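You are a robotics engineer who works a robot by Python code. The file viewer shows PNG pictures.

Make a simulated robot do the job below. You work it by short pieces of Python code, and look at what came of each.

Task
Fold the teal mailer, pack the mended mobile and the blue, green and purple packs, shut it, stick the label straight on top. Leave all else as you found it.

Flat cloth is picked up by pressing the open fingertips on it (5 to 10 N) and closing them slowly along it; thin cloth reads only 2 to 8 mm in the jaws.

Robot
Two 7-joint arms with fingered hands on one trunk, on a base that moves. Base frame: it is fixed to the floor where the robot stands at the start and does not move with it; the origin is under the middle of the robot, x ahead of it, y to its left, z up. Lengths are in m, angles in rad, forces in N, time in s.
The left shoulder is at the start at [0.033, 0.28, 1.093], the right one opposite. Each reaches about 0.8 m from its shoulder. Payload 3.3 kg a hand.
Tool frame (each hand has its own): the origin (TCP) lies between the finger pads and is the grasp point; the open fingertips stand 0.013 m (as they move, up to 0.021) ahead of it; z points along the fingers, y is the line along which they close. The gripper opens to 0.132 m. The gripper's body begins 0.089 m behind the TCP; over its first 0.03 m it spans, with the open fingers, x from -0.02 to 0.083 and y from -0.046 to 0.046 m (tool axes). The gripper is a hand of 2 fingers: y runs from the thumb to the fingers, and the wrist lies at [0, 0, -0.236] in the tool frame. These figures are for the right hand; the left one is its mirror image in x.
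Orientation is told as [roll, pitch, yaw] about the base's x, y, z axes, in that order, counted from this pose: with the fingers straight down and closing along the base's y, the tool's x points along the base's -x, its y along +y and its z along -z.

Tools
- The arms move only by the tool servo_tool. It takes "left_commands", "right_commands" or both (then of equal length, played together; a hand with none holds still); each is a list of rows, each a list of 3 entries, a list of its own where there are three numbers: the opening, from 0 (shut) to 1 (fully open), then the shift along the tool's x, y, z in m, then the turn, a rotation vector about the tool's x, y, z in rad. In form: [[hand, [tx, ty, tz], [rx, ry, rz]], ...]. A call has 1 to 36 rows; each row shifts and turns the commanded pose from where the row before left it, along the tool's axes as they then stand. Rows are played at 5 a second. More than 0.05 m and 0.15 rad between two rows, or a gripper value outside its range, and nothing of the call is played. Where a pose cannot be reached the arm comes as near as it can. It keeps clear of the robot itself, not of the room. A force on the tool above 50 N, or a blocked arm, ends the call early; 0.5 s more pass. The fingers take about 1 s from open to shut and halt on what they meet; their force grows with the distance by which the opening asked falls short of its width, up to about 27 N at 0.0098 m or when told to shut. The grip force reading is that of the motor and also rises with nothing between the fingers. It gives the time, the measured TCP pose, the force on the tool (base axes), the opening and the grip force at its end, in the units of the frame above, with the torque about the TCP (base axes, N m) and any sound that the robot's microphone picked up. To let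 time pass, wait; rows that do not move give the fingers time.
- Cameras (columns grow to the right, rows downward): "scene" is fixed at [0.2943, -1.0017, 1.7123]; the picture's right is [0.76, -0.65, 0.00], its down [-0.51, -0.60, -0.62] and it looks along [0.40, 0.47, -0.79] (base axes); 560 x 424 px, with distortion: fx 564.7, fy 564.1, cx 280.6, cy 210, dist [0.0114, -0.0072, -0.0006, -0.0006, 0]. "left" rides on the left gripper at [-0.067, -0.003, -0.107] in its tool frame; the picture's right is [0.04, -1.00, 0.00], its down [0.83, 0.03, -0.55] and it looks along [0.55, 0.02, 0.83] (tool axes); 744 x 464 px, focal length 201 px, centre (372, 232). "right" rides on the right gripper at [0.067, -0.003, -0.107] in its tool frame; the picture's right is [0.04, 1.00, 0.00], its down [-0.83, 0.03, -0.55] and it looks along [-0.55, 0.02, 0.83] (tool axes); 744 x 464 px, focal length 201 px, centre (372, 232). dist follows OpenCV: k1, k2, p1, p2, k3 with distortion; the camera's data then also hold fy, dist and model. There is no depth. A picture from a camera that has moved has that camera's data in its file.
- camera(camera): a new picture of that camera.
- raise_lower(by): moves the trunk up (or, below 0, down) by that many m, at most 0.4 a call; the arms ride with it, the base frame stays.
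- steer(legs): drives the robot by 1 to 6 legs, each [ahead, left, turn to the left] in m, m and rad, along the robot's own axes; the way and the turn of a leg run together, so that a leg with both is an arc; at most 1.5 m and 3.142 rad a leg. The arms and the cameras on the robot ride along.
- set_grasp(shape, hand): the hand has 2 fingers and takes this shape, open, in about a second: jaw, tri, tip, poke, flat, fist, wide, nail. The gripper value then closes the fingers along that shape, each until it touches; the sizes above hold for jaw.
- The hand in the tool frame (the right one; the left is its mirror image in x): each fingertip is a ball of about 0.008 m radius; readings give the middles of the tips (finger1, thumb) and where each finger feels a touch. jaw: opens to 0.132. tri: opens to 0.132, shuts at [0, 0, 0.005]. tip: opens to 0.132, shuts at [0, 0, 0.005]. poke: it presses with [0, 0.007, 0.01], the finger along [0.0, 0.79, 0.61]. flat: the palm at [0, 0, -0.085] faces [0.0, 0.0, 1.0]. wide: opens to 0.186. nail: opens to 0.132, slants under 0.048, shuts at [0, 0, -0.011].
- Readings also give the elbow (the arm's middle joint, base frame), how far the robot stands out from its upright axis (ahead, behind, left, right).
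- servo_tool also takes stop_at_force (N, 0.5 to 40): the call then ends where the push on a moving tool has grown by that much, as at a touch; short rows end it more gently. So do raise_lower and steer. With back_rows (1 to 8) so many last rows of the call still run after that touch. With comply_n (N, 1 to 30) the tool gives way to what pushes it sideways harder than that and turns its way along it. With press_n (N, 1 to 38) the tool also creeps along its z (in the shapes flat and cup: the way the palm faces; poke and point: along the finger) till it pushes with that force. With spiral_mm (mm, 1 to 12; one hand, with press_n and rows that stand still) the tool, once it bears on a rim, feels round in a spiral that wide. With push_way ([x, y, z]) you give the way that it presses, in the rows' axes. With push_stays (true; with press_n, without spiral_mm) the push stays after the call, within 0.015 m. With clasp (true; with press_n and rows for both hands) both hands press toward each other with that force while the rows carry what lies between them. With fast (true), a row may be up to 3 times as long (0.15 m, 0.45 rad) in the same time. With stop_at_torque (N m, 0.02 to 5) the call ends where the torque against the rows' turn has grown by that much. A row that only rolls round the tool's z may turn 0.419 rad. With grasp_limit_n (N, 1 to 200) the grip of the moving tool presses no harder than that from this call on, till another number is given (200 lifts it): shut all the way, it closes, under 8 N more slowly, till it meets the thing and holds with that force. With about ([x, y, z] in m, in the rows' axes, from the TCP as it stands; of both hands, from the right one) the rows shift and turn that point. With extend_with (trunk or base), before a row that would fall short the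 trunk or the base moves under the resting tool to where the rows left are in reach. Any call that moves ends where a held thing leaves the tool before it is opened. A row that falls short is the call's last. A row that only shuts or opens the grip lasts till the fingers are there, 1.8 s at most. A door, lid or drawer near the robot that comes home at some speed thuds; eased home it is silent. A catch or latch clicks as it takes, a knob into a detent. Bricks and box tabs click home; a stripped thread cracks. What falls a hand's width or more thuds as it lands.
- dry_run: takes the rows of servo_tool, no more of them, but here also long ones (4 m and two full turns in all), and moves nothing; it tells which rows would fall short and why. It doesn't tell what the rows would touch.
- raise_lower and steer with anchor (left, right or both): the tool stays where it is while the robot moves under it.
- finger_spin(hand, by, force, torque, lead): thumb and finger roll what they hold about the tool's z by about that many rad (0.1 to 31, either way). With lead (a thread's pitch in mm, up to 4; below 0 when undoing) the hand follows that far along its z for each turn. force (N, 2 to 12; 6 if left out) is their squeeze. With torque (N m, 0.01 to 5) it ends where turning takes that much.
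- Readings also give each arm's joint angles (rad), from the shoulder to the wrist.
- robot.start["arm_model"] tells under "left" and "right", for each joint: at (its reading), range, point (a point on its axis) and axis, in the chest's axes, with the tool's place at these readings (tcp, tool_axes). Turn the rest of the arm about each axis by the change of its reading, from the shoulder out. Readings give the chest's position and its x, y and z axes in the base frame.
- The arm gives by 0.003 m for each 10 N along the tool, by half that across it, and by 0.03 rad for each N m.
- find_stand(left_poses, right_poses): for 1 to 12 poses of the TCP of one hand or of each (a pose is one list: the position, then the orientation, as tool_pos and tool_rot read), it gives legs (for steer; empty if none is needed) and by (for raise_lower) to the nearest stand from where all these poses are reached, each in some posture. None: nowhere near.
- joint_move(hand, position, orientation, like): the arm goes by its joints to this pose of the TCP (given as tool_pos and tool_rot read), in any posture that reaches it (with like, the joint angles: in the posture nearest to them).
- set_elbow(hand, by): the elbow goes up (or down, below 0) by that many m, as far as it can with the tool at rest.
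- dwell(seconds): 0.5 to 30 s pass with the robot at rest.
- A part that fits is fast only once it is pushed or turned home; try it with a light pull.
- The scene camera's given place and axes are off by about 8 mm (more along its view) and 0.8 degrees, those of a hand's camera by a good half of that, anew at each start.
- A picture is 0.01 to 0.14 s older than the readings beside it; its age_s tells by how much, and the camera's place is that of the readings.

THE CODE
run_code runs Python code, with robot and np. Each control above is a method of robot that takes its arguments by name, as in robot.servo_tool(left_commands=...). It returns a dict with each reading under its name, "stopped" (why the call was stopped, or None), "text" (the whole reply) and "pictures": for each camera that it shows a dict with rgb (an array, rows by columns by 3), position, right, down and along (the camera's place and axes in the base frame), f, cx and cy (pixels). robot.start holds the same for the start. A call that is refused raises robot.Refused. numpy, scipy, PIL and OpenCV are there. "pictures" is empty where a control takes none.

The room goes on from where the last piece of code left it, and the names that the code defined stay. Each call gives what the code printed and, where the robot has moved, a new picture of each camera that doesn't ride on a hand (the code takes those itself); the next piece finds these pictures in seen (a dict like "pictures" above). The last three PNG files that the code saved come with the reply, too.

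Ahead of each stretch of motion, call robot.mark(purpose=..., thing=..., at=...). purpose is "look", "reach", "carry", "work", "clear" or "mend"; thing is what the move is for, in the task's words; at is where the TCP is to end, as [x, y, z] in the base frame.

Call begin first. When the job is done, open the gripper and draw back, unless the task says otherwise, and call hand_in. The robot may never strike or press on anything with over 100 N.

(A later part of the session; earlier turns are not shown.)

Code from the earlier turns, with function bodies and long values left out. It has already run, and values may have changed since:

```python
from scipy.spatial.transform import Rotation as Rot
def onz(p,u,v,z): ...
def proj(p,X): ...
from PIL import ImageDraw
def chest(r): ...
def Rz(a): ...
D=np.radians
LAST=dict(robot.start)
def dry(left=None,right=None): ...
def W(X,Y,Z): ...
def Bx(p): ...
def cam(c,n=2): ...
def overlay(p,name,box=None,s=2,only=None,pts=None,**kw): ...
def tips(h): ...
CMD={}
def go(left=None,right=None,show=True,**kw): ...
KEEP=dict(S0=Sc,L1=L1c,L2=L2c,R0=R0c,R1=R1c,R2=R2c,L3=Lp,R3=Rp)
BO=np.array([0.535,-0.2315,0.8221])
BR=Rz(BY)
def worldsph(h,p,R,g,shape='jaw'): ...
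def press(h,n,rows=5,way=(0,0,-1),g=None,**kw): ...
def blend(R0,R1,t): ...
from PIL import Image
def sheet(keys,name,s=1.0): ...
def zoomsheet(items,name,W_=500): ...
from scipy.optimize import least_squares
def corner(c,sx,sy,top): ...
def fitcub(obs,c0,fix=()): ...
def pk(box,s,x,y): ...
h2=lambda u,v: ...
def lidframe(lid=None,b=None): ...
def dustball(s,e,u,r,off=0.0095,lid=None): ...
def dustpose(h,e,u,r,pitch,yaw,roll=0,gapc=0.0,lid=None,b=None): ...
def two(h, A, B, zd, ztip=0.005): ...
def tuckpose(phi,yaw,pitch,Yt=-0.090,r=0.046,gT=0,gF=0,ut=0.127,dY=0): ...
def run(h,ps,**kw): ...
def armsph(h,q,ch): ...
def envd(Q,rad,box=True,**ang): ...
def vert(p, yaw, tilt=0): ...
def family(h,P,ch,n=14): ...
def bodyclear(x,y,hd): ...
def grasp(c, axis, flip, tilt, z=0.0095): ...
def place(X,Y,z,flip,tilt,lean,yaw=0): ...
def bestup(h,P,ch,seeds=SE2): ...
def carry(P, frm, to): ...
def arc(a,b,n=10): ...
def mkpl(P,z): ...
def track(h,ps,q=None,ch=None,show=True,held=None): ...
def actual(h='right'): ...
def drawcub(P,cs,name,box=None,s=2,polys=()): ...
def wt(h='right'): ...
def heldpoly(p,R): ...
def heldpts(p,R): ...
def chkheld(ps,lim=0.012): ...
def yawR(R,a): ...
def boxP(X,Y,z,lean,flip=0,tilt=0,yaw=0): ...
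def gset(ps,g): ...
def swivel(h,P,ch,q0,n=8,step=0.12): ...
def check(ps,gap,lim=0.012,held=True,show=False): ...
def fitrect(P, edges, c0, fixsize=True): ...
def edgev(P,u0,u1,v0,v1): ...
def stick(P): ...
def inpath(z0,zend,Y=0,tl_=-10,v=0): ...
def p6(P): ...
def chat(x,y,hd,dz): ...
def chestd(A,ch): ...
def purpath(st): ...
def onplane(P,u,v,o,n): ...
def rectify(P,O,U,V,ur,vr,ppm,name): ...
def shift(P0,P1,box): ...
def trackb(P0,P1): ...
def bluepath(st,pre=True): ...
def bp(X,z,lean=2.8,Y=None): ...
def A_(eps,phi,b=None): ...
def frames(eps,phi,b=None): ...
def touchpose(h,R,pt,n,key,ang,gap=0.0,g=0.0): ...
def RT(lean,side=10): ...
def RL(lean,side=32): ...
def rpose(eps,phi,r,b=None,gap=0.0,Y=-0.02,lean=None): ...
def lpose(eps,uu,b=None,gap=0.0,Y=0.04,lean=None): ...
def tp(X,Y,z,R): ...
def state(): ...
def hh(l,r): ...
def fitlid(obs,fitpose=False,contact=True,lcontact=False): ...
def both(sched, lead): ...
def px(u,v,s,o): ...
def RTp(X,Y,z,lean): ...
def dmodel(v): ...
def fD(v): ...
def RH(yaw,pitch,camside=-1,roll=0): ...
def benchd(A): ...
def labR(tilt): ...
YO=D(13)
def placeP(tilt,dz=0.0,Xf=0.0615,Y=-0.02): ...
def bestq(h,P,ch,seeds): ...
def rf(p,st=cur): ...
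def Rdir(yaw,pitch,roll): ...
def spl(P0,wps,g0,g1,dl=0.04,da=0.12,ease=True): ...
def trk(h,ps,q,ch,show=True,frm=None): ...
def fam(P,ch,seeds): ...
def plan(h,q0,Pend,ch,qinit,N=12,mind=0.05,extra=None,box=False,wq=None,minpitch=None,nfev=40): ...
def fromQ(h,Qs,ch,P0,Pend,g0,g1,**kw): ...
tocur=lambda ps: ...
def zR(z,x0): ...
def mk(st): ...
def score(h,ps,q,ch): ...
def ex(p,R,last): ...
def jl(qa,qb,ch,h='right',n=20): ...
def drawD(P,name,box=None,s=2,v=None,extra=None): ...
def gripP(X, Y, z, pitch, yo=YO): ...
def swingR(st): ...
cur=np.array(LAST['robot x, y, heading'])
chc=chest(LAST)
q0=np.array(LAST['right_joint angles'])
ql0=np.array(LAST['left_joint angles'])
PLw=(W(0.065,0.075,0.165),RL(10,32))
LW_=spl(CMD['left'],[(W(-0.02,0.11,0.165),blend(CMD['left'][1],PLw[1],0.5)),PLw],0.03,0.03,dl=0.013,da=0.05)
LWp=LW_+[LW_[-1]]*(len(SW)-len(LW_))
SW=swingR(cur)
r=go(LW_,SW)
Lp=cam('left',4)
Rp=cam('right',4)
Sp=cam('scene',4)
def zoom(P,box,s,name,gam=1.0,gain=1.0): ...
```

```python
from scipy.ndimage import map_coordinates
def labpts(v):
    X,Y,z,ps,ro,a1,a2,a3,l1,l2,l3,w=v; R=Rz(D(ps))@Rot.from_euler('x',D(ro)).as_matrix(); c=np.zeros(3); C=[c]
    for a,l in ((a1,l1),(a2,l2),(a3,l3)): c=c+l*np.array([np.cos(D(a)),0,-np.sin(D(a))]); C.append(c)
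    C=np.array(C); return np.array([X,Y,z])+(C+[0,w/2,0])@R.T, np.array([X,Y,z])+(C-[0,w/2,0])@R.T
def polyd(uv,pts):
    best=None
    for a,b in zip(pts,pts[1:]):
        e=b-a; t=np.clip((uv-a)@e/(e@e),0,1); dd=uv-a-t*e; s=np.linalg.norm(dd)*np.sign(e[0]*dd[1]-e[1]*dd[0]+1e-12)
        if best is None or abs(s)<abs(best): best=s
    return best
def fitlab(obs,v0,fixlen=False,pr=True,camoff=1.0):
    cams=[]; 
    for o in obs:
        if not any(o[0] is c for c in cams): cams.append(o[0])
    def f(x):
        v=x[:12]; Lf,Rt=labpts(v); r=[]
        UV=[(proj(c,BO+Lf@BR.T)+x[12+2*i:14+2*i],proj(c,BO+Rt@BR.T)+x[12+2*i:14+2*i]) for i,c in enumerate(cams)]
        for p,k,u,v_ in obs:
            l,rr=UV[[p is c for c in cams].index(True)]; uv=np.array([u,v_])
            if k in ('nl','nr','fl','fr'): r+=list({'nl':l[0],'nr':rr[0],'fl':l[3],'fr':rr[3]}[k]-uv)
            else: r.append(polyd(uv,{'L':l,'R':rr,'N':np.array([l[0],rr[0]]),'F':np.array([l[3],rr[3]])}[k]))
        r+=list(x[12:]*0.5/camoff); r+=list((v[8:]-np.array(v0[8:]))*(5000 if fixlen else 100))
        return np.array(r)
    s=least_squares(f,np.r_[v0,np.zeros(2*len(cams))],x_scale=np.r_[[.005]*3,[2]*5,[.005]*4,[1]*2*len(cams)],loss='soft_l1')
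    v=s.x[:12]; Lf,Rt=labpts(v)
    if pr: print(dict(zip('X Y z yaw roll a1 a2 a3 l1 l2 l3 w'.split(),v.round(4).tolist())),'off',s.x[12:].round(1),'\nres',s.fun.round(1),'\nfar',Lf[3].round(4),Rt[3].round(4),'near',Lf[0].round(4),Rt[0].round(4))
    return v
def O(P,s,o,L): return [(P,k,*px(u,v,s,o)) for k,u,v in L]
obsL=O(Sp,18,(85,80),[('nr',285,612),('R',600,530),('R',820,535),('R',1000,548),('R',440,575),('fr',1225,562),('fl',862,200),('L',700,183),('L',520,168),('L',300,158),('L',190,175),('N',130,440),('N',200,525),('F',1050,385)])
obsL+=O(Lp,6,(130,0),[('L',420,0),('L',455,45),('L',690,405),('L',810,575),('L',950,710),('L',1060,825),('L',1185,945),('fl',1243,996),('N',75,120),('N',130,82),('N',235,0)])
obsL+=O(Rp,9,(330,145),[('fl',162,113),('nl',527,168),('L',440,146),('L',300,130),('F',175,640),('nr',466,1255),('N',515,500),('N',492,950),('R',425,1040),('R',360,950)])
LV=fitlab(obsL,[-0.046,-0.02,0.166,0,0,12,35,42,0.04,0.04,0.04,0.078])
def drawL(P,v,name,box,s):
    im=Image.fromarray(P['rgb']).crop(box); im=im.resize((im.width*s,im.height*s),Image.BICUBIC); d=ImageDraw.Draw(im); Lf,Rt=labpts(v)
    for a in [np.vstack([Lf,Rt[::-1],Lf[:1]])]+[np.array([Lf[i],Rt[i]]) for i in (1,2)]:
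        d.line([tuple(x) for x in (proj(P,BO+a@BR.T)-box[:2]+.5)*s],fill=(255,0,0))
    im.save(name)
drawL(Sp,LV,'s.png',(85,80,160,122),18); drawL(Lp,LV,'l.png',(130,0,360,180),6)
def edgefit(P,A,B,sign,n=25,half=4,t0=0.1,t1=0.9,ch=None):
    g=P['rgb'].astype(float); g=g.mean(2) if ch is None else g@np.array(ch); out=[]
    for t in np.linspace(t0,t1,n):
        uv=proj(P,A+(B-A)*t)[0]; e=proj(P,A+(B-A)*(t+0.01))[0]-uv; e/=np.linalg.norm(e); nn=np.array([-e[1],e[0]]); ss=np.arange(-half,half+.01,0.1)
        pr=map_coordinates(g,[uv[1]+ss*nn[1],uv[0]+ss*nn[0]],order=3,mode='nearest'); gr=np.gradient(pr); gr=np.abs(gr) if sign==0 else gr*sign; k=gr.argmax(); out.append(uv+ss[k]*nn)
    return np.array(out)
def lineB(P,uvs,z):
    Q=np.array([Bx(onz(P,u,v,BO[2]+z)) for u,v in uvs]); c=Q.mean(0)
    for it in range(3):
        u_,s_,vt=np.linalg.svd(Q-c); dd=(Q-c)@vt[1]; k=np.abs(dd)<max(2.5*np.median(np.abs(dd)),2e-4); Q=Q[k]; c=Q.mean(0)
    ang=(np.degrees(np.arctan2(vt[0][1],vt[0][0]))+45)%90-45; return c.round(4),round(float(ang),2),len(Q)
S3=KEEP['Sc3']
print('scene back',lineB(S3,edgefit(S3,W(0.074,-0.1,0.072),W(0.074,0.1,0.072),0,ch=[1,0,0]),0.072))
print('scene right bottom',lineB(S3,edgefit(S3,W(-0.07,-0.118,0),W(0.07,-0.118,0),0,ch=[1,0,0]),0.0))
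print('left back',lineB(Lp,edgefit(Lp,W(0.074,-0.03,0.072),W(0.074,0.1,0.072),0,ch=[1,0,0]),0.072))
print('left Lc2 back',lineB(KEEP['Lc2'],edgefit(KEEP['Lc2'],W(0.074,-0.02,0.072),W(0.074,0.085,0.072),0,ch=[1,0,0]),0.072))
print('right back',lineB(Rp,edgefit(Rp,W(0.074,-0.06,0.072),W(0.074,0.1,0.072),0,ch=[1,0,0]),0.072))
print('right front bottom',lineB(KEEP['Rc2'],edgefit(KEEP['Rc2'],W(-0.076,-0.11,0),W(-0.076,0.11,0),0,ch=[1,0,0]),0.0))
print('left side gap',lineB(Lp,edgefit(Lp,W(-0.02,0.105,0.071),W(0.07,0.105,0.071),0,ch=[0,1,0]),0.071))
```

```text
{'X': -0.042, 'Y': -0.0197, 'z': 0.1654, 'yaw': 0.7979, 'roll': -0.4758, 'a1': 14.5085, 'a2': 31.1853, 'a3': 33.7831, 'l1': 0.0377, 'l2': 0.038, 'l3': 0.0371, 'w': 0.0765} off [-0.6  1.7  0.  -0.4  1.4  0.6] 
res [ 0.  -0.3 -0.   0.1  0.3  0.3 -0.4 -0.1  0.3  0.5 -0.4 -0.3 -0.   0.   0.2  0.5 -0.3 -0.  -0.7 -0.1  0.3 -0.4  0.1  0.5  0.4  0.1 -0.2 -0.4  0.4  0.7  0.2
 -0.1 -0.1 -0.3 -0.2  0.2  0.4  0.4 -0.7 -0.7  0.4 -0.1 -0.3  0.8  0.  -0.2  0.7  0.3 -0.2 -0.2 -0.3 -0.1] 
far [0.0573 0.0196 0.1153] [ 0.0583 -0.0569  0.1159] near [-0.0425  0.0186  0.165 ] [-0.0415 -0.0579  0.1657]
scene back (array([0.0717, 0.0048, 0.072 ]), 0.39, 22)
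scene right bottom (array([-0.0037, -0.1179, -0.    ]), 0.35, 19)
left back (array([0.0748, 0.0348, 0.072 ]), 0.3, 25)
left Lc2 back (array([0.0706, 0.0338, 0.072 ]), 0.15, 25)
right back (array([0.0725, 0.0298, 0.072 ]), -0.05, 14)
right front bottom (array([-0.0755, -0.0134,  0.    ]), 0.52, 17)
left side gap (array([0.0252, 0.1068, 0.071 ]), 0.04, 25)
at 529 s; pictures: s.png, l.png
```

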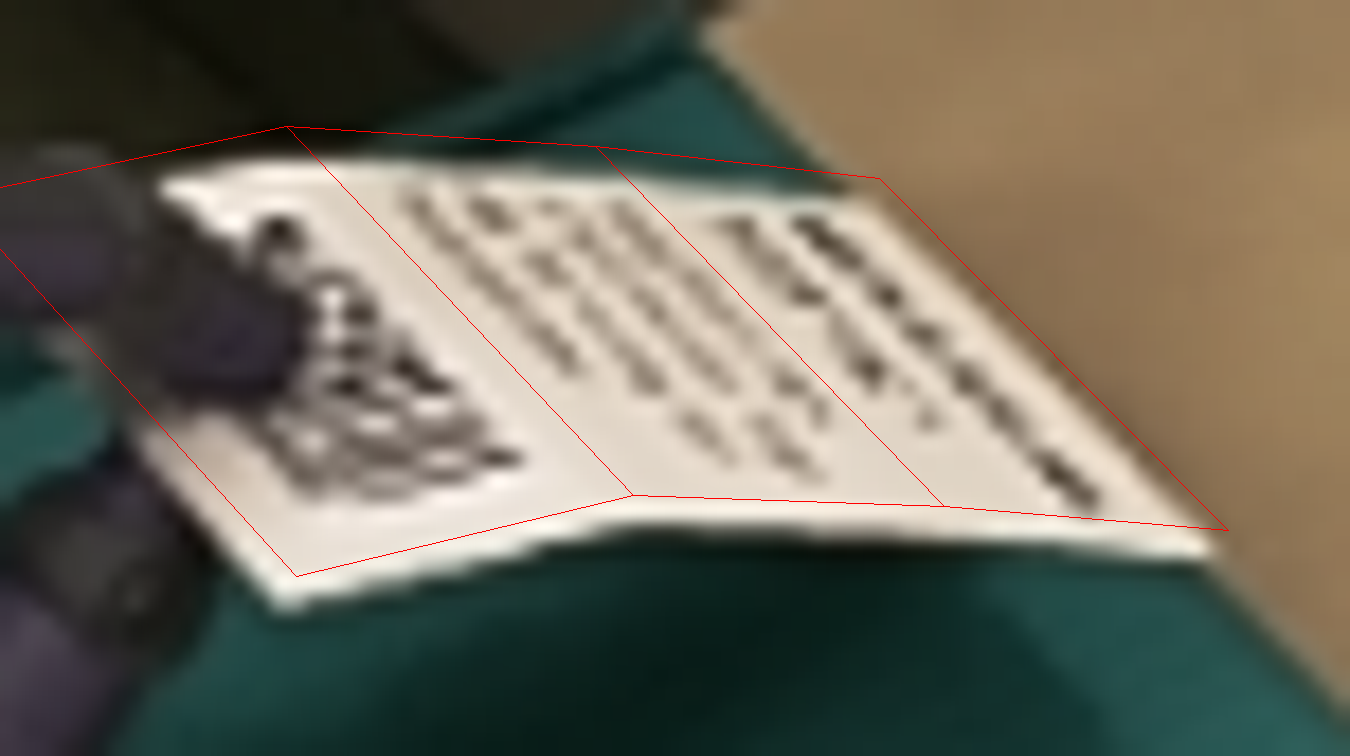

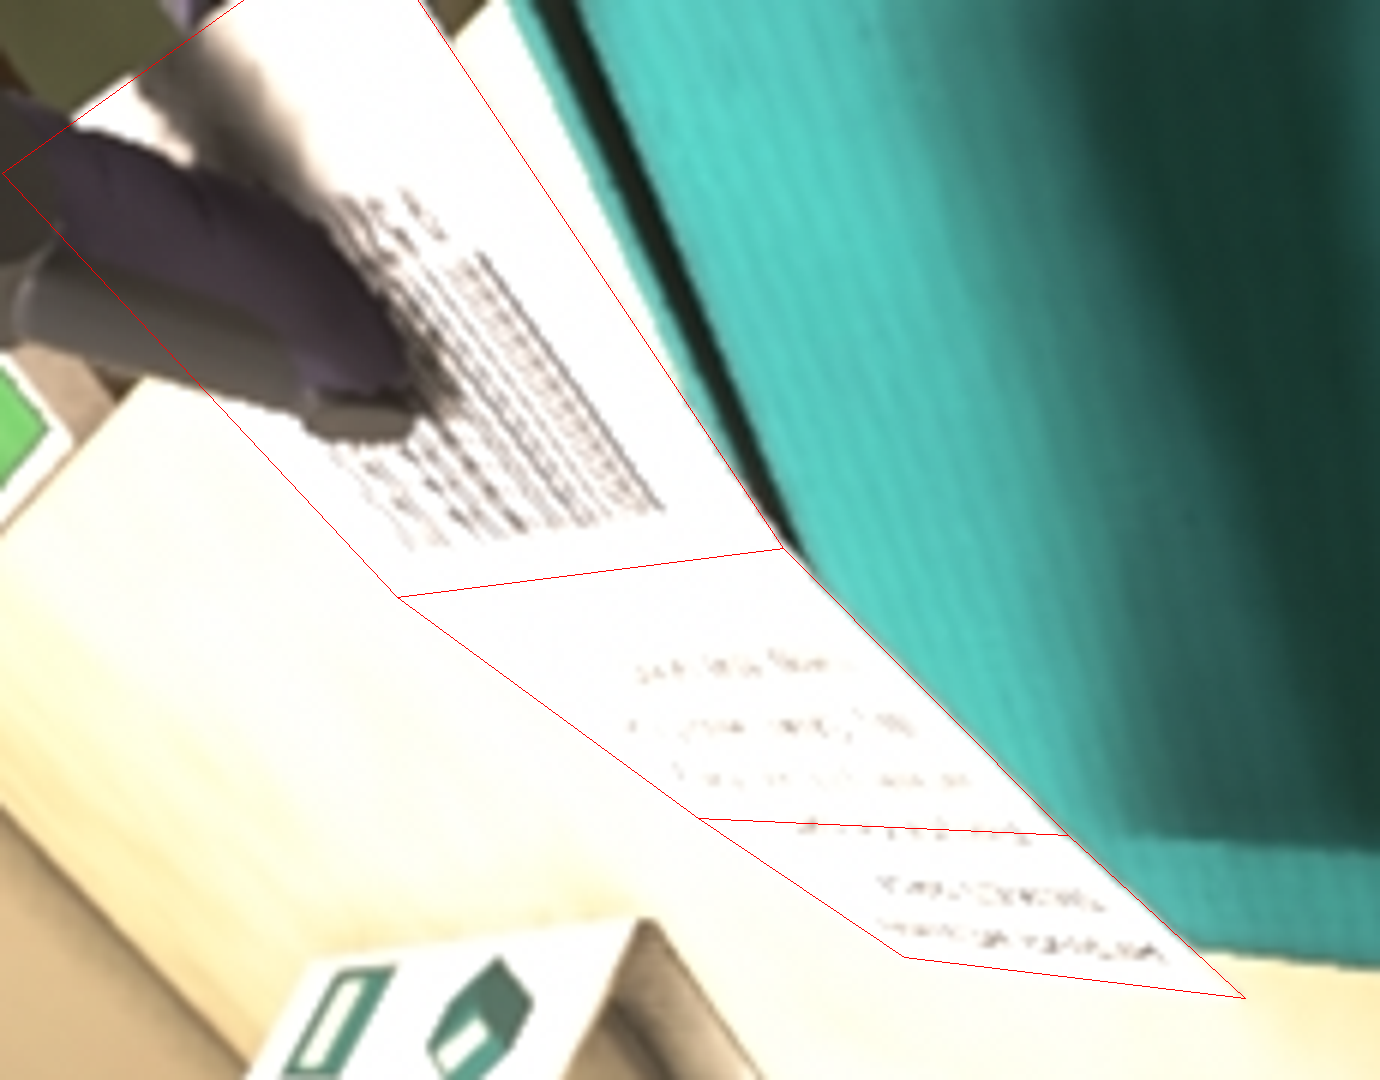

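```python
def gripQ(X,Y,z,pitch,dyaw=D(-0.55)):
    R=BR@Rz(D(0.25))@Rot.from_euler('y',D(pitch)).as_matrix()@Rz(dyaw-D(0.25))@RH(YO,0,1); return W(X,Y,z)-R[:,2]*0.004,R,0.0
sch=[(-0.030,0.160,10),(-0.030,0.151,10),(-0.030,0.140,10),(-0.030,0.130,10),(-0.0305,0.123,10.5),(-0.0318,0.1175,12),(-0.0337,0.1135,14.5),(-0.0353,0.110,17.3),(-0.0364,0.1073,20),(-0.037,0.1058,22)]
Rs=[gripQ(x,-0.02,z,p) for x,z,p in sch]
for P in Rs[3:]:
    Q,rad,N=worldsph('right',P[0],P[1],0.0,'jaw'); print(round(float(envd(Q,rad)['box']),4),end=' ')
RLp=RL(10,32); thumb=np.array([0.0003,-0.0093,0.0052])
def LT(X,Y,z,R=RLp): return (W(X,Y,z)-R@thumb,R,0.03)
Ls=spl(CMD['left'],[LT(0.055,0.03,0.135),LT(0.042,-0.018,0.112)],0.03,0.03,dl=0.015); print(len(Ls))
Ls=Ls[:10] if len(Ls)==10 else spl(CMD['left'],[LT(0.055,0.03,0.135),LT(0.042,-0.018,0.112)],0.03,0.03,dl=0.0155)
Ls=[(CMD['left'][0],CMD['left'][1],0.03)]*2+Ls
Rp_=Rs+[Rs[-1]]*(len(Ls)-len(Rs)); print(len(Ls),[hh(l,q)[0] for l,q in zip(Ls,Rp_)],hh(LT(0.04,-0.02,0.082),Rs[-1]))
print([Bx(l[0]+l[1]@thumb).round(3).tolist() for l in Ls])
d=dry(Ls,Rs); print(score('left',Ls+[LT(0.04,-0.02,0.08)],np.array(LAST['left_joint angles']),chest(LAST)),score('right',Rs,np.array(LAST['right_joint angles']),chest(LAST)))
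```

```text
0.018 0.0114 0.0075 0.0066 0.0069 0.0079 0.0082 10
12 [0.104, 0.106, 0.106, 0.1, 0.092, 0.085, 0.079, 0.073, 0.068, 0.06, 0.05, 0.045] (0.032, 'cam', 'Fmid')
[[0.067, 0.08, 0.156], [0.067, 0.08, 0.156], [0.066, 0.076, 0.154], [0.064, 0.067, 0.151], [0.061, 0.055, 0.146], [0.058, 0.042, 0.14], [0.055, 0.03, 0.135], [0.052, 0.018, 0.13], [0.049, 0.007, 0.124], [0.046, -0.005, 0.118], [0.043, -0.014, 0.114], [0.042, -0.018, 0.112]]
DRY 12 every row is in reach
left fingertips at the last pose, as now bent (base frame): [[0.643, -0.164, 0.945], [0.646, -0.147, 0.935]]
right fingertips at the last pose, as now bent (base frame): [[0.57, -0.147, 0.933], [0.565, -0.147, 0.924]]
(0.0001, 0.24, 0.19, 0.13, array([ 1.68, -0.17, -1.85,  0.71, -0.84,  0.16,  1.43])) (0.0002, 0.43, 0.135, 0.049, array([ 0.36,  0.07, -0.1 ,  1.88, -0.95, -0.77,  0.7 ]))
at 529 s; pictures: scene
```

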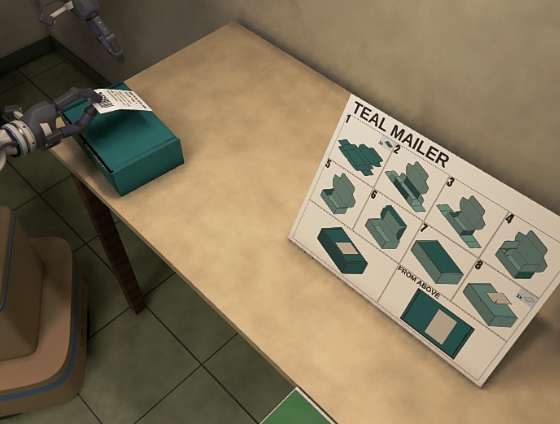

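```python
robot.mark(purpose='carry',thing='label',at=[float(x) for x in Rs[-1][0]])
r=go(Ls,Rs); print(r.get('right_touch'),[l for l in r['text'].split('\n') if 'sound' in l.lower() or 'heard' in l.lower()])
Lp=cam('left',3); Rp=cam('right',3); Sp=cam('scene',4)
LV2=[-0.048,-0.02,0.110,0.25,0,26,19,16,0.038,0.038,0.038,0.0765]
drawL(Sp,LV2,'s.png',(75,80,185,160),12); drawL(Lp,LV2,'l.png',(200,0,520,280),4); drawL(Rp,LV2,'r.png',(280,100,460,320),5)
```

```text
t 532.6 stopped: None
  left [0.6435, -0.1518, 0.9431] [0.556, 0.204, 3.106] F [0.2, -0.6, 0.4] gap 0.0036 g 0.1 q [ 1.76 -0.12 -1.82  0.79 -0.9   0.17  1.47]
  right [0.5637, -0.1474, 0.9291] [1.194, 0.076, -1.403] F [0.2, 0.5, 0.4] gap 0.0001 g 26.9 q [ 0.37  0.07 -0.11  1.9  -0.96 -0.78  0.71]
  > right_touch: [[0.0003, 0.002, 0.0043], [-0.0001, 0.0007, 0.0026]]
  > left joints allow a turn about the tool's z of: [5.061, -2.793]
  > right joints allow a turn about the tool's z of: [1.047, -4.189]
  err left [ 0.0001  0.0011 -0.0001] 0.002 tips [array([ 0.0394, -0.0327,  0.1221]), array([ 0.0421, -0.0169,  0.1119])]
  err right [ 0.0006  0.0002 -0.0003] 0.004 tips [array([-0.0342, -0.019 ,  0.111 ]), array([-0.039 , -0.0203,  0.1025])]
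[[0.0003, 0.002, 0.0043], [-0.0001, 0.0007, 0.0026]] []
at 533 s; pictures: scene, s.png, l.png, r.png
```

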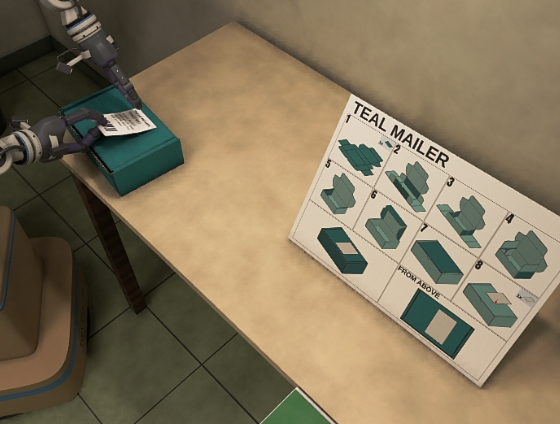

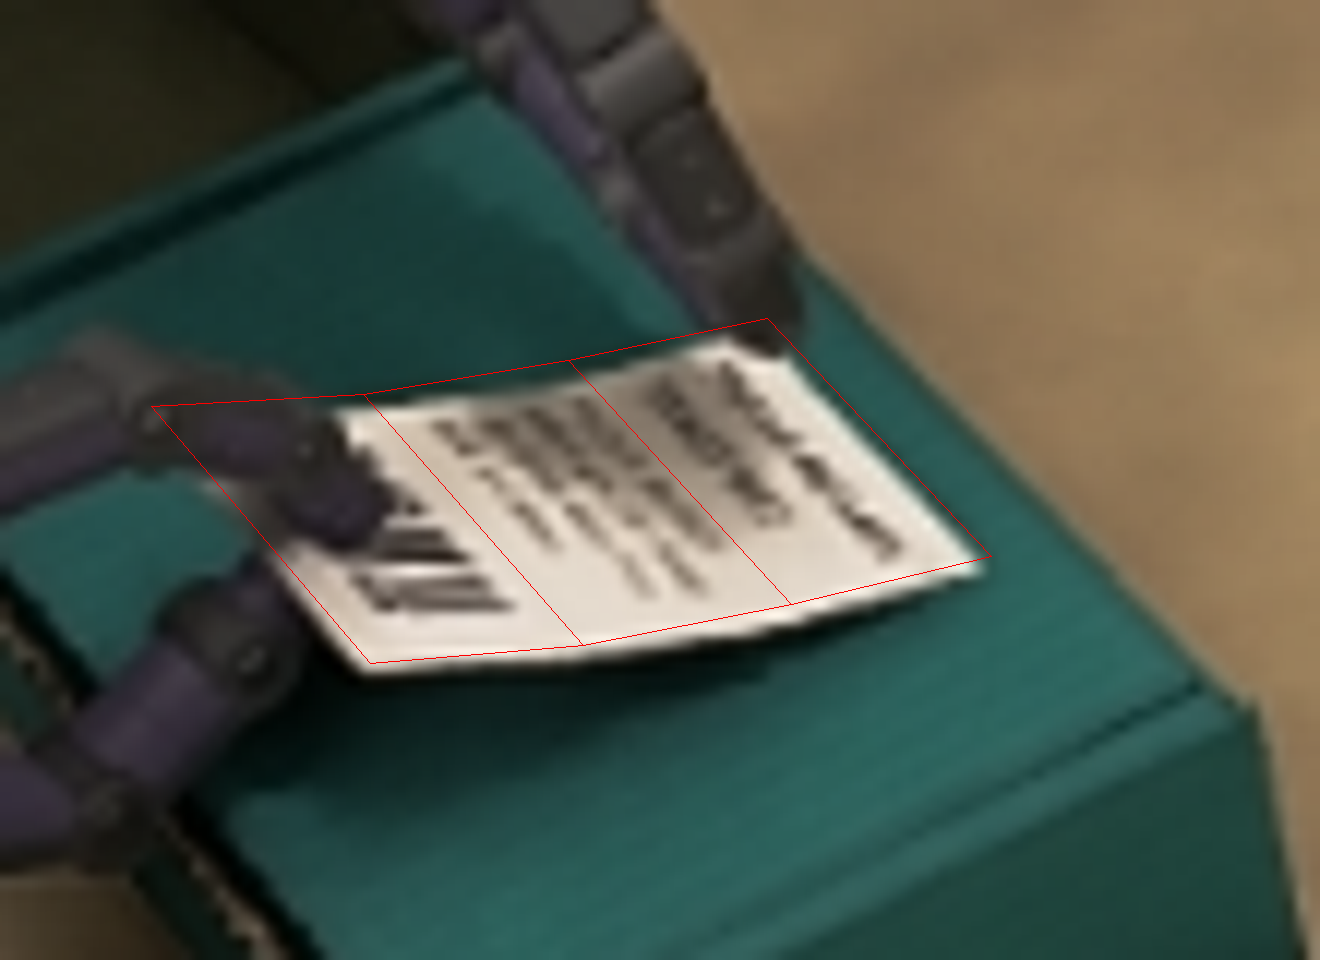

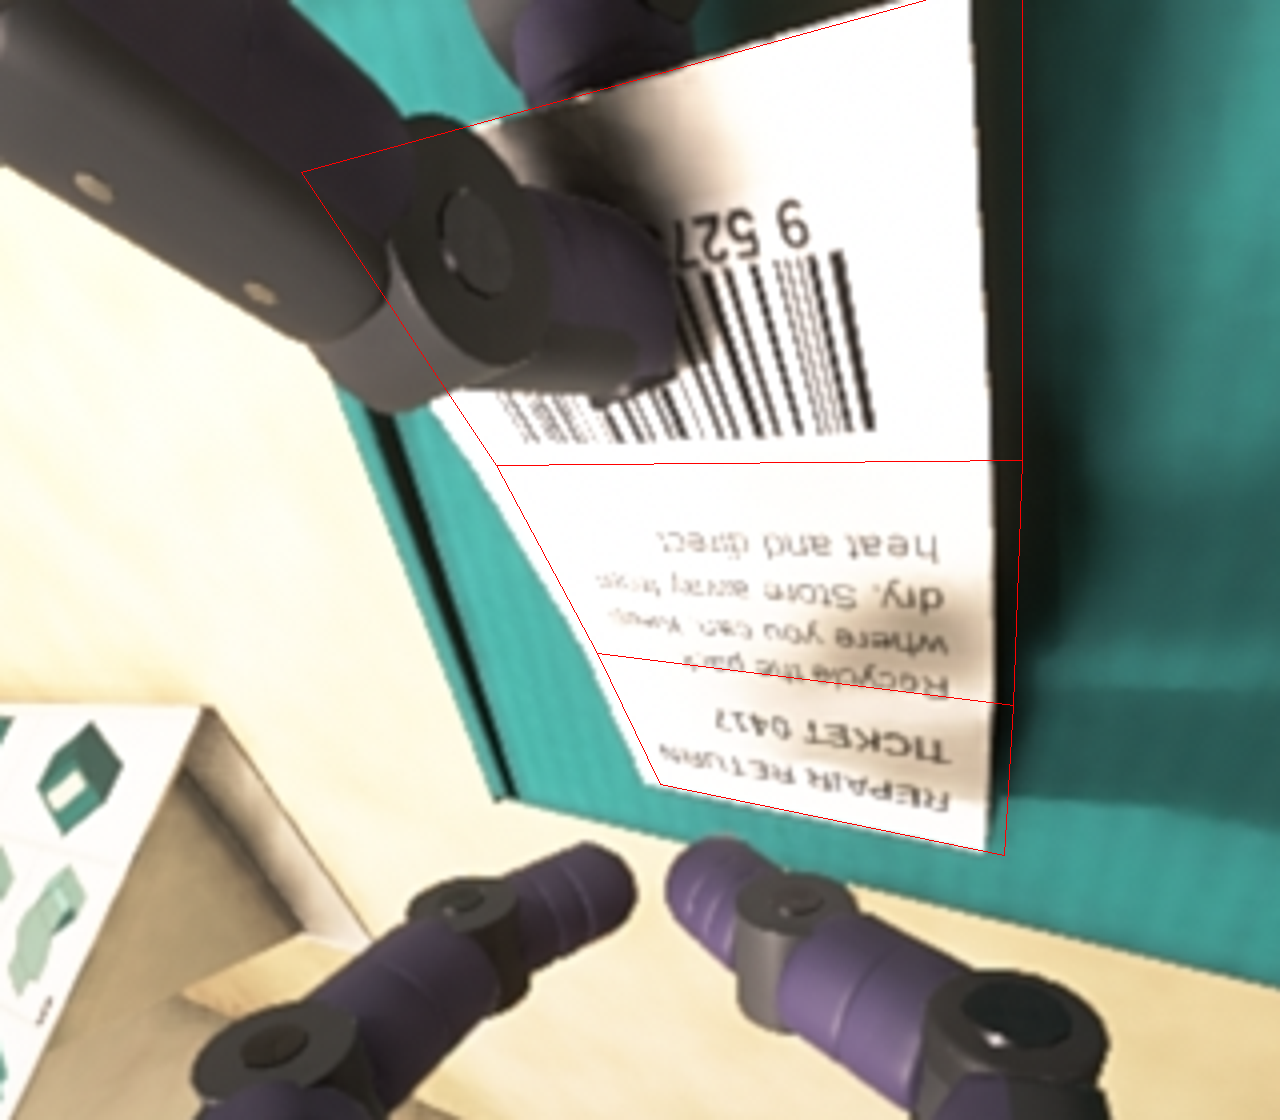

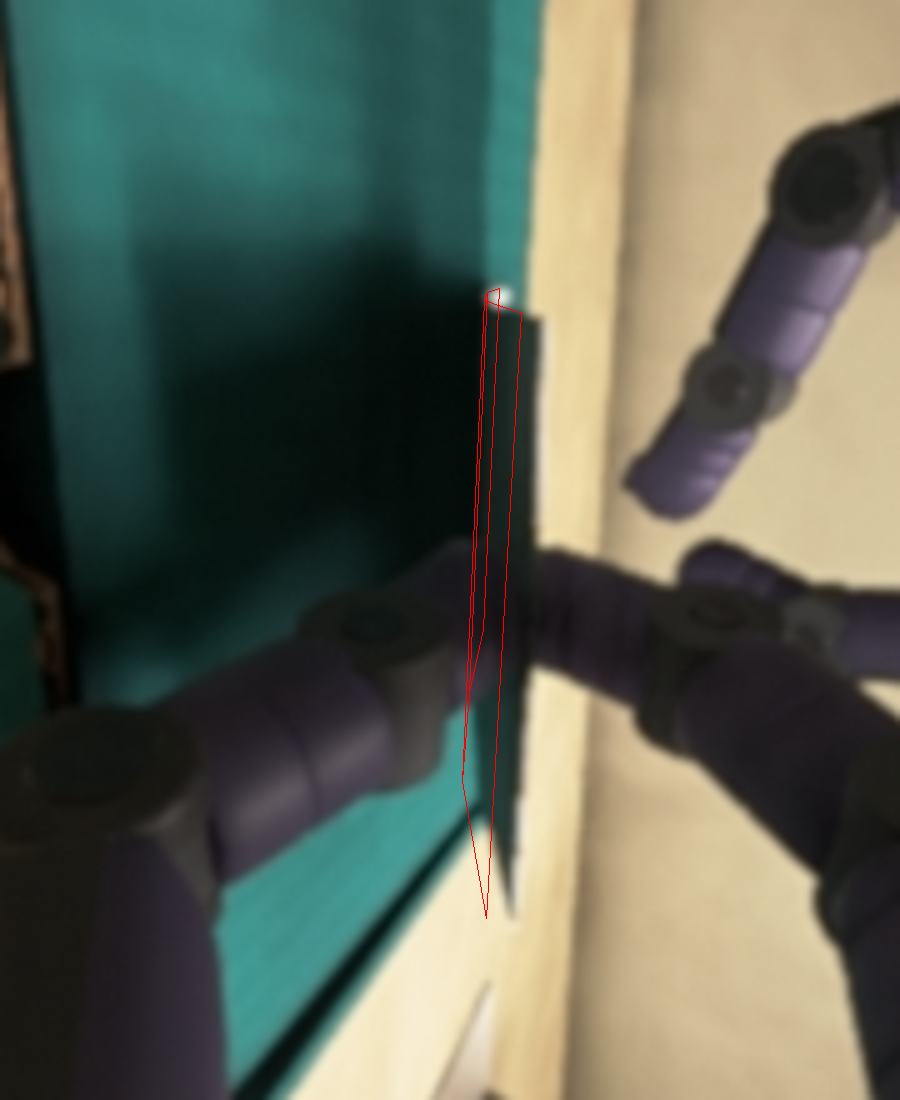

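```python
def ef2(P,a,b,ch,half=3,n=25,t0=0.08,t1=0.92,z=0.0718):
    return lineB(P,edgefit(P,onz(P,*a,BO[2]+z),onz(P,*b,BO[2]+z),0,n=n,half=half,t0=t0,t1=t1,ch=ch),z)
o=(200,0)
print('left: far edge',ef2(Lp,px(645,784,4,o),px(985,852,4,o),[1,0,0]),'back edge',ef2(Lp,px(870,885,4,o),px(1275,987,4,o),[1,0,0]),ef2(Lp,px(520,800,4,o),px(670,835,4,o),[1,0,0]),
      'right gap',ef2(Lp,px(375,420,4,o),px(505,795,4,o),[0,1,0],half=2))
print([Bx(onz(Lp,*px(u,v,4,o),BO[2]+0.0718)).round(4) for u,v in [(645,784),(985,852),(497,802),(515,797),(1275,987)]])
o=(75,80)
print('scene: far edge',ef2(Sp,px(790,360,12,o),px(985,565,12,o),[1,0,0],half=2),'back',ef2(Sp,px(830,280,12,o),px(1220,690,12,o),[1,0,0],half=2))
```

```text
left: far edge (array([ 0.0582, -0.0229,  0.0718]), 0.82, 25) back edge (array([0.0737, 0.0293, 0.0718]), 0.23, 25) (array([ 0.0742, -0.0848,  0.0718]), 0.27, 20) right gap (array([ 0.0276, -0.1089,  0.0718]), 0.13, 22)
[array([ 0.0586, -0.0612,  0.0718]), array([0.0574, 0.0154, 0.0718]), array([ 0.0757, -0.1142,  0.0718]), array([ 0.0723, -0.1063,  0.0718]), array([0.0731, 0.0655, 0.0718])]
scene: far edge (array([ 0.0554, -0.0277,  0.0718]), 0.73, 25) back (array([ 0.072 , -0.042 ,  0.0718]), 0.55, 23)
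at 533 s; pictures: none, as the robot has not moved
```

```python
robot.mark(purpose='work',thing='label',at=[float(x) for x in LT(0.041,-0.021,0.082)[0]])
Ls=[LT(0.0415,-0.0195,0.105),LT(0.041,-0.021,0.096),LT(0.041,-0.021,0.090),LT(0.041,-0.021,0.086),LT(0.041,-0.021,0.083),LT(0.041,-0.021,0.080),LT(0.041,-0.021,0.077),LT(0.041,-0.021,0.074)]
r=go(left=Ls,stop_at_force=4); print(r['right_force'],r.get('right_touch'),[l for l in r['text'].split('\n') if 'sound' in l.lower() or 'heard' in l.lower()])
Lp=cam('left',3); Rp=cam('right',3); Sp=cam('scene',4)
zoom(Sp,(75,80,185,160),12,'s.png'); zoom(Lp,(200,0,520,280),4,'l.png'); zoom(Rp,(280,100,460,320),5,'r.png',gam=0.7,gain=1.3)
```

```text
t 535.0 stopped: stopped in row 8 (left hand): the force on the tool changed by as much as was asked; the commanded pose now lies on the row's line, as far along as the tool got
  left [0.6425, -0.1556, 0.9115] [0.556, 0.204, 3.104] F [-0.2, -0.6, 2.8] gap 0.0037 g 0.1 q [ 1.69 -0.15 -1.84  0.75 -0.85  0.15  1.44]
  > left_touch: [-, [-0.0044, -0.0114, 0.0135]]
  > right_touch: [[0.0002, 0.0008, 0.0042], [0.0003, -0.0008, 0.0027]]
  > left joints allow a turn about the tool's z of: [5.061, -2.793]
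  > stopped in row 8 (left hand): the force on the tool changed by as much as was asked; the commanded pose now lies on the row's line, as far along as the tool got
  err left [0.0003 0.0002 0.0063] 0.001 tips [array([ 0.0385, -0.0365,  0.0905]), array([ 0.0403, -0.0211,  0.081 ])]
[0.0, 0.3, -0.3] [[0.0002, 0.0008, 0.0042], [0.0003, -0.0008, 0.0027]] []
at 535 s; pictures: scene, s.png, l.png, r.png
```

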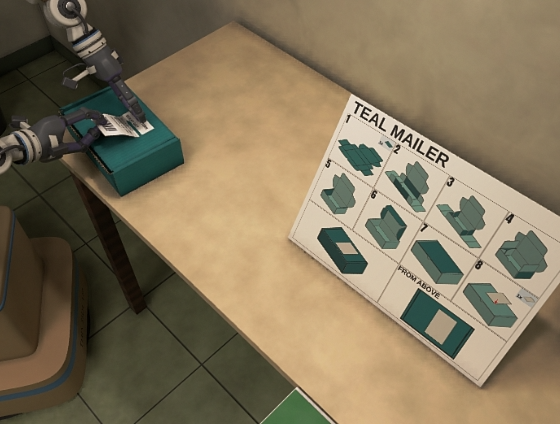

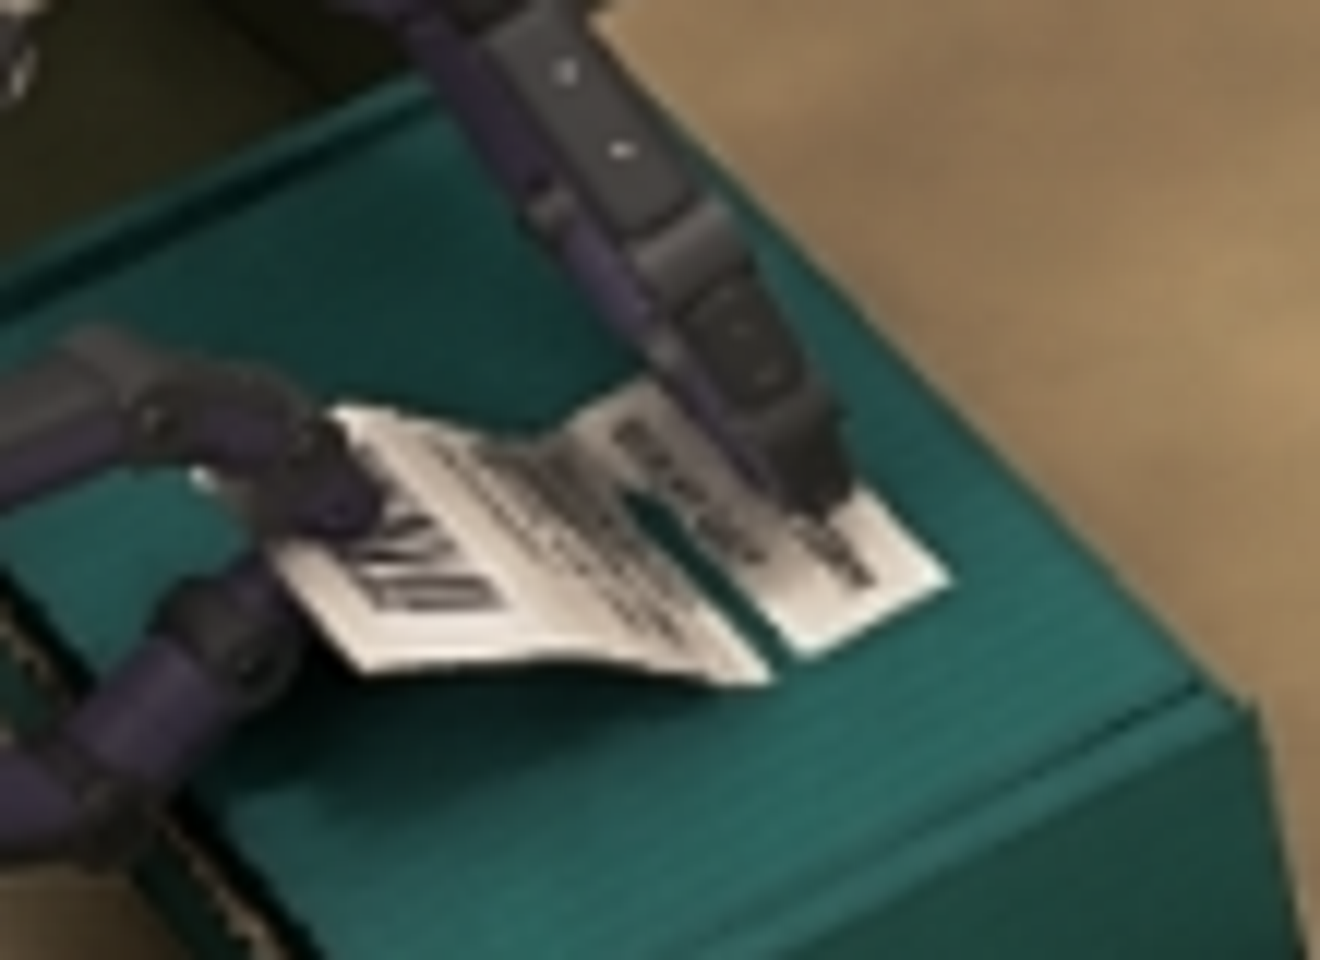

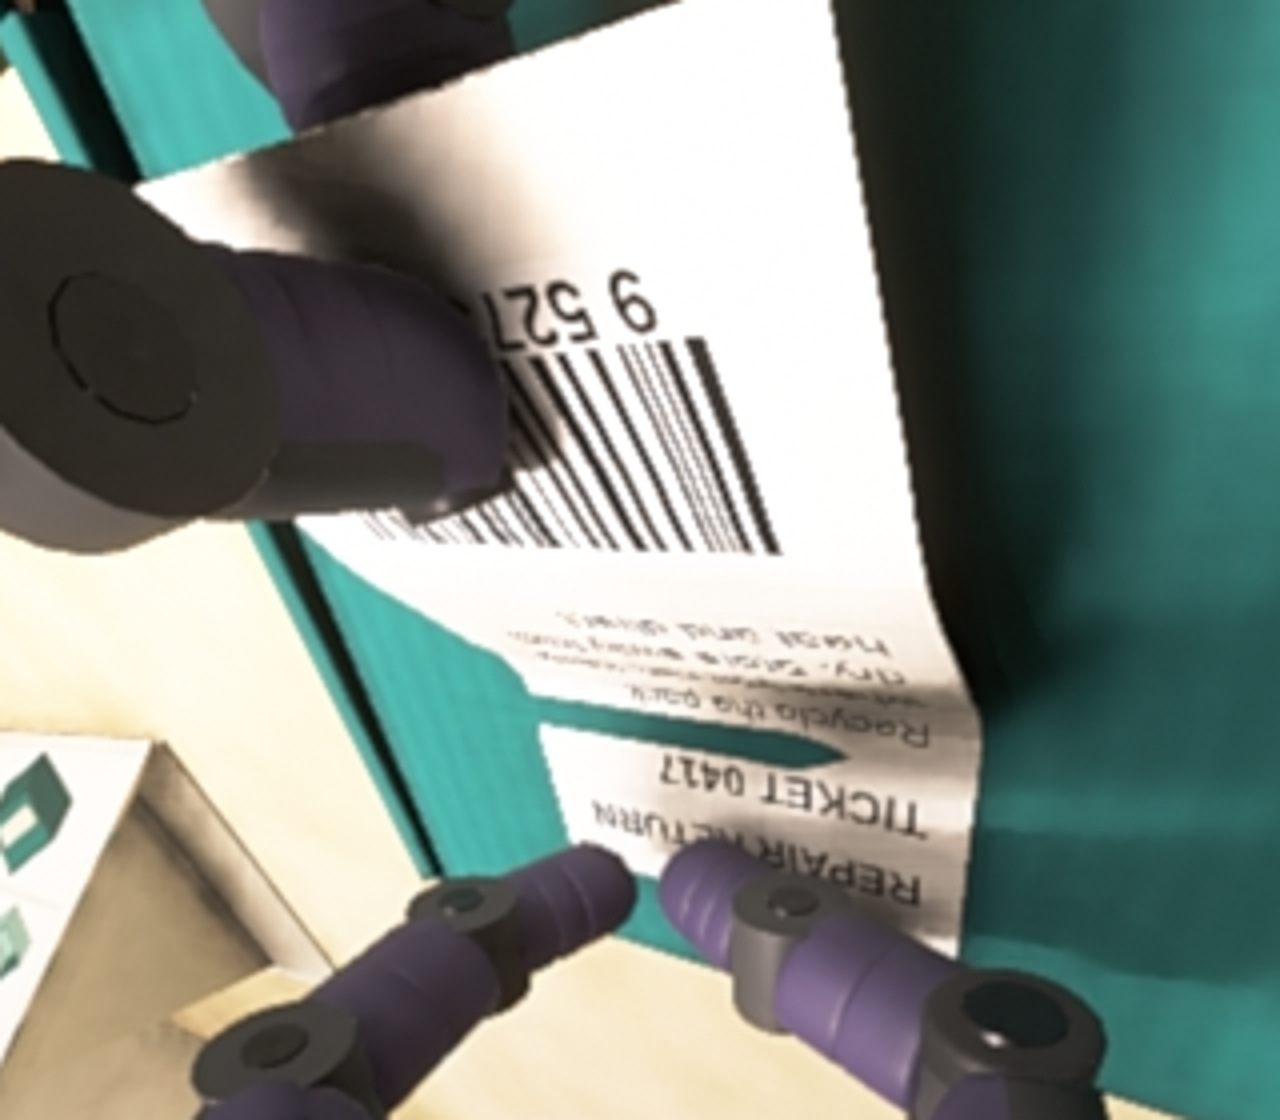

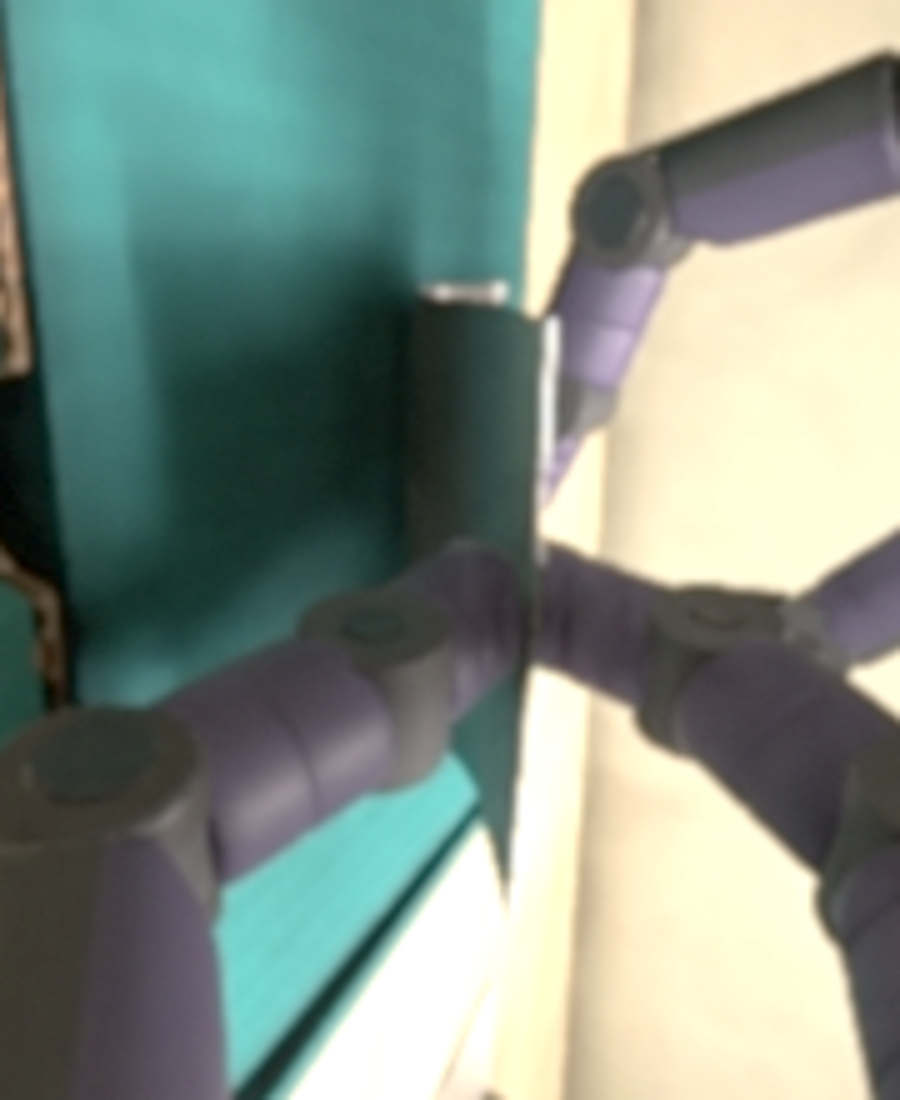

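```python
o=(200,0)
print('left cam: left edge',ef2(Lp,px(979,770,4,o),px(962,950,4,o),[1,0,0],z=0.0715),'right edge',ef2(Lp,px(540,730,4,o),px(569,840,4,o),[1,0,0],z=0.0715),'lid right gap',ef2(Lp,px(300,560,4,o),px(438,870,4,o),[0,1,0],half=2))
print([Bx(onz(Lp,*px(u,v,4,o),BO[2]+0.0715)).round(4) for u,v in [(645,875),(962,950),(980,740),(540,727)]])
o=(75,80)
print('scene',[Bx(onz(Sp,*px(u,v,12,o),BO[2]+0.0715)).round(4) for u,v in [(955,580),(805,662),(865,485),(645,378)]])
print(tips('left'),tips('right'),LAST['left_force'])
```

```text
left cam: left edge (array([0.0334, 0.0172, 0.0715]), -0.08, 25) right edge (array([ 0.0362, -0.0574,  0.0715]), -1.36, 25) lid right gap (array([ 0.0285, -0.1004,  0.0718]), -2.67, 20)
[array([ 0.0522, -0.0411,  0.0715]), array([0.0494, 0.0179, 0.0715]), array([0.013 , 0.017 , 0.0715]), array([ 0.0233, -0.0564,  0.0715])]
scene [array([ 0.0505, -0.06  ,  0.0715]), array([ 0.0206, -0.0617,  0.0715]), array([ 0.0502, -0.0301,  0.0715]), array([0.0336, 0.0171, 0.0715])]
[array([ 0.0385, -0.0365,  0.0905]), array([ 0.0403, -0.0211,  0.081 ])] [array([-0.034 , -0.0193,  0.1101]), array([-0.0388, -0.0206,  0.1016])] [-0.2, -0.6, 2.8]
at 535 s; pictures: none, as the robot has not moved
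```

```python
robot.mark(purpose='work',thing='label',at=[float(x) for x in CMD['left'][0]])
r=press('left',8,rows=4,push_stays=True); print([l for l in r['text'].split('\n') if 'sound' in l.lower() or 'heard' in l.lower()])
def gq(X,Y,z,p,g): P=gripQ(X,Y,z,p); return (P[0],P[1],g)
Rs=[gq(-0.037,-0.02,0.1063,22,0.05),gq(-0.0385,-0.02,0.1065,22,0.06),gq(-0.044,-0.02,0.106,22,0.06),gq(-0.052,-0.02,0.1045,23,0.06),gq(-0.061,-0.02,0.1025,24,0.06),gq(-0.071,-0.021,0.101,25,0.06),gq(-0.083,-0.024,0.102,25,0.06),gq(-0.096,-0.031,0.107,25,0.06),gq(-0.108,-0.042,0.116,25,0.06)]
print([round(float(envd(*worldsph('right',P[0],P[1],P[2]*0.186/0.132,'jaw')[:2])['box']),4) for P in Rs], score('right',Rs,np.array(LAST['right_joint angles']),chest(LAST)))
d=dry(right=Rs)
if 'every row' in d['text']:
    robot.mark(purpose='clear',thing='label',at=[float(x) for x in Rs[-1][0]])
    r=run('right',Rs); print(r['left_force'],r.get('right_touch'),[l for l in r['text'].split('\n') if 'sound' in l.lower() or 'heard' in l.lower()])
Lp=cam('left',3); Rp=cam('right',3); Sp=cam('scene',4)
zoom(Sp,(60,80,185,180),10,'s.png'); zoom(Lp,(200,0,520,280),4,'l.png'); zoom(Rp,(260,60,460,320),4,'r.png',gam=0.7,gain=1.3)
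```

```text
t 536.3 stopped: None
  left [0.6441, -0.155, 0.9116] [0.557, 0.204, 3.104] F [-1.4, 1.8, 8.6] gap 0.0039 g 0.1 q [ 1.69 -0.15 -1.84  0.74 -0.84  0.15  1.44]
  > left_mean force: [-0.76, 0.78, 6.21]
  > left_touch: [-, [-0.0051, -0.0094, 0.0138]]
  > right_mean force: [0.67, -0.8, -0.48]
  > right_touch: [[0.0002, 0.0003, 0.0042], [0.0002, 0.0, 0.0037]]
  > left joints allow a turn about the tool's z of: [5.061, -2.793]
[array([ 0.0401, -0.0359,  0.0906]), array([ 0.0417, -0.0199,  0.0815])] [[-0.0003, 0.0096, 0.0046], [-0.0006, -0.0088, 0.004]]
[]
[0.0048, 0.0044, 0.0049, 0.0051, 0.0069, 0.0081, 0.0125, 0.0238, 0.0386] (0.0001, 0.19, 0.149, 0.057, array([ 0.33,  0.24, -0.  ,  2.15, -1.28, -0.72,  1.14]))
DRY 9 every row is in reach
right fingertips at the last pose, as now bent (base frame): [[0.498, -0.167, 0.943], [0.493, -0.167, 0.935]]
t 539.4 stopped: None
  right [0.4927, -0.1678, 0.9382] [1.142, 0.09, -1.404] F [-1.1, 0.3, 0.1] gap 0.0125 g 0.0 q [ 0.34  0.3  -0.05  2.16 -1.23 -0.7   1.17]
  > left_touch: [-, [-0.0054, -0.0117, 0.0144]]
  > right_touch: [-, [0.0002, -0.0075, 0.0037]]
  > right joints allow a turn about the tool's z of: [1.92, -4.189]
  err right [ 0.0013 -0.0009 -0.0016] 0.006 tips [array([-0.0997, -0.042 ,  0.1253]), array([-0.1129, -0.0434,  0.1011])]
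[-1.6, 0.9, 6.6] [None, [0.0002, -0.0075, 0.0037]] []
at 539 s; pictures: scene, s.png, l.png, r.png
```

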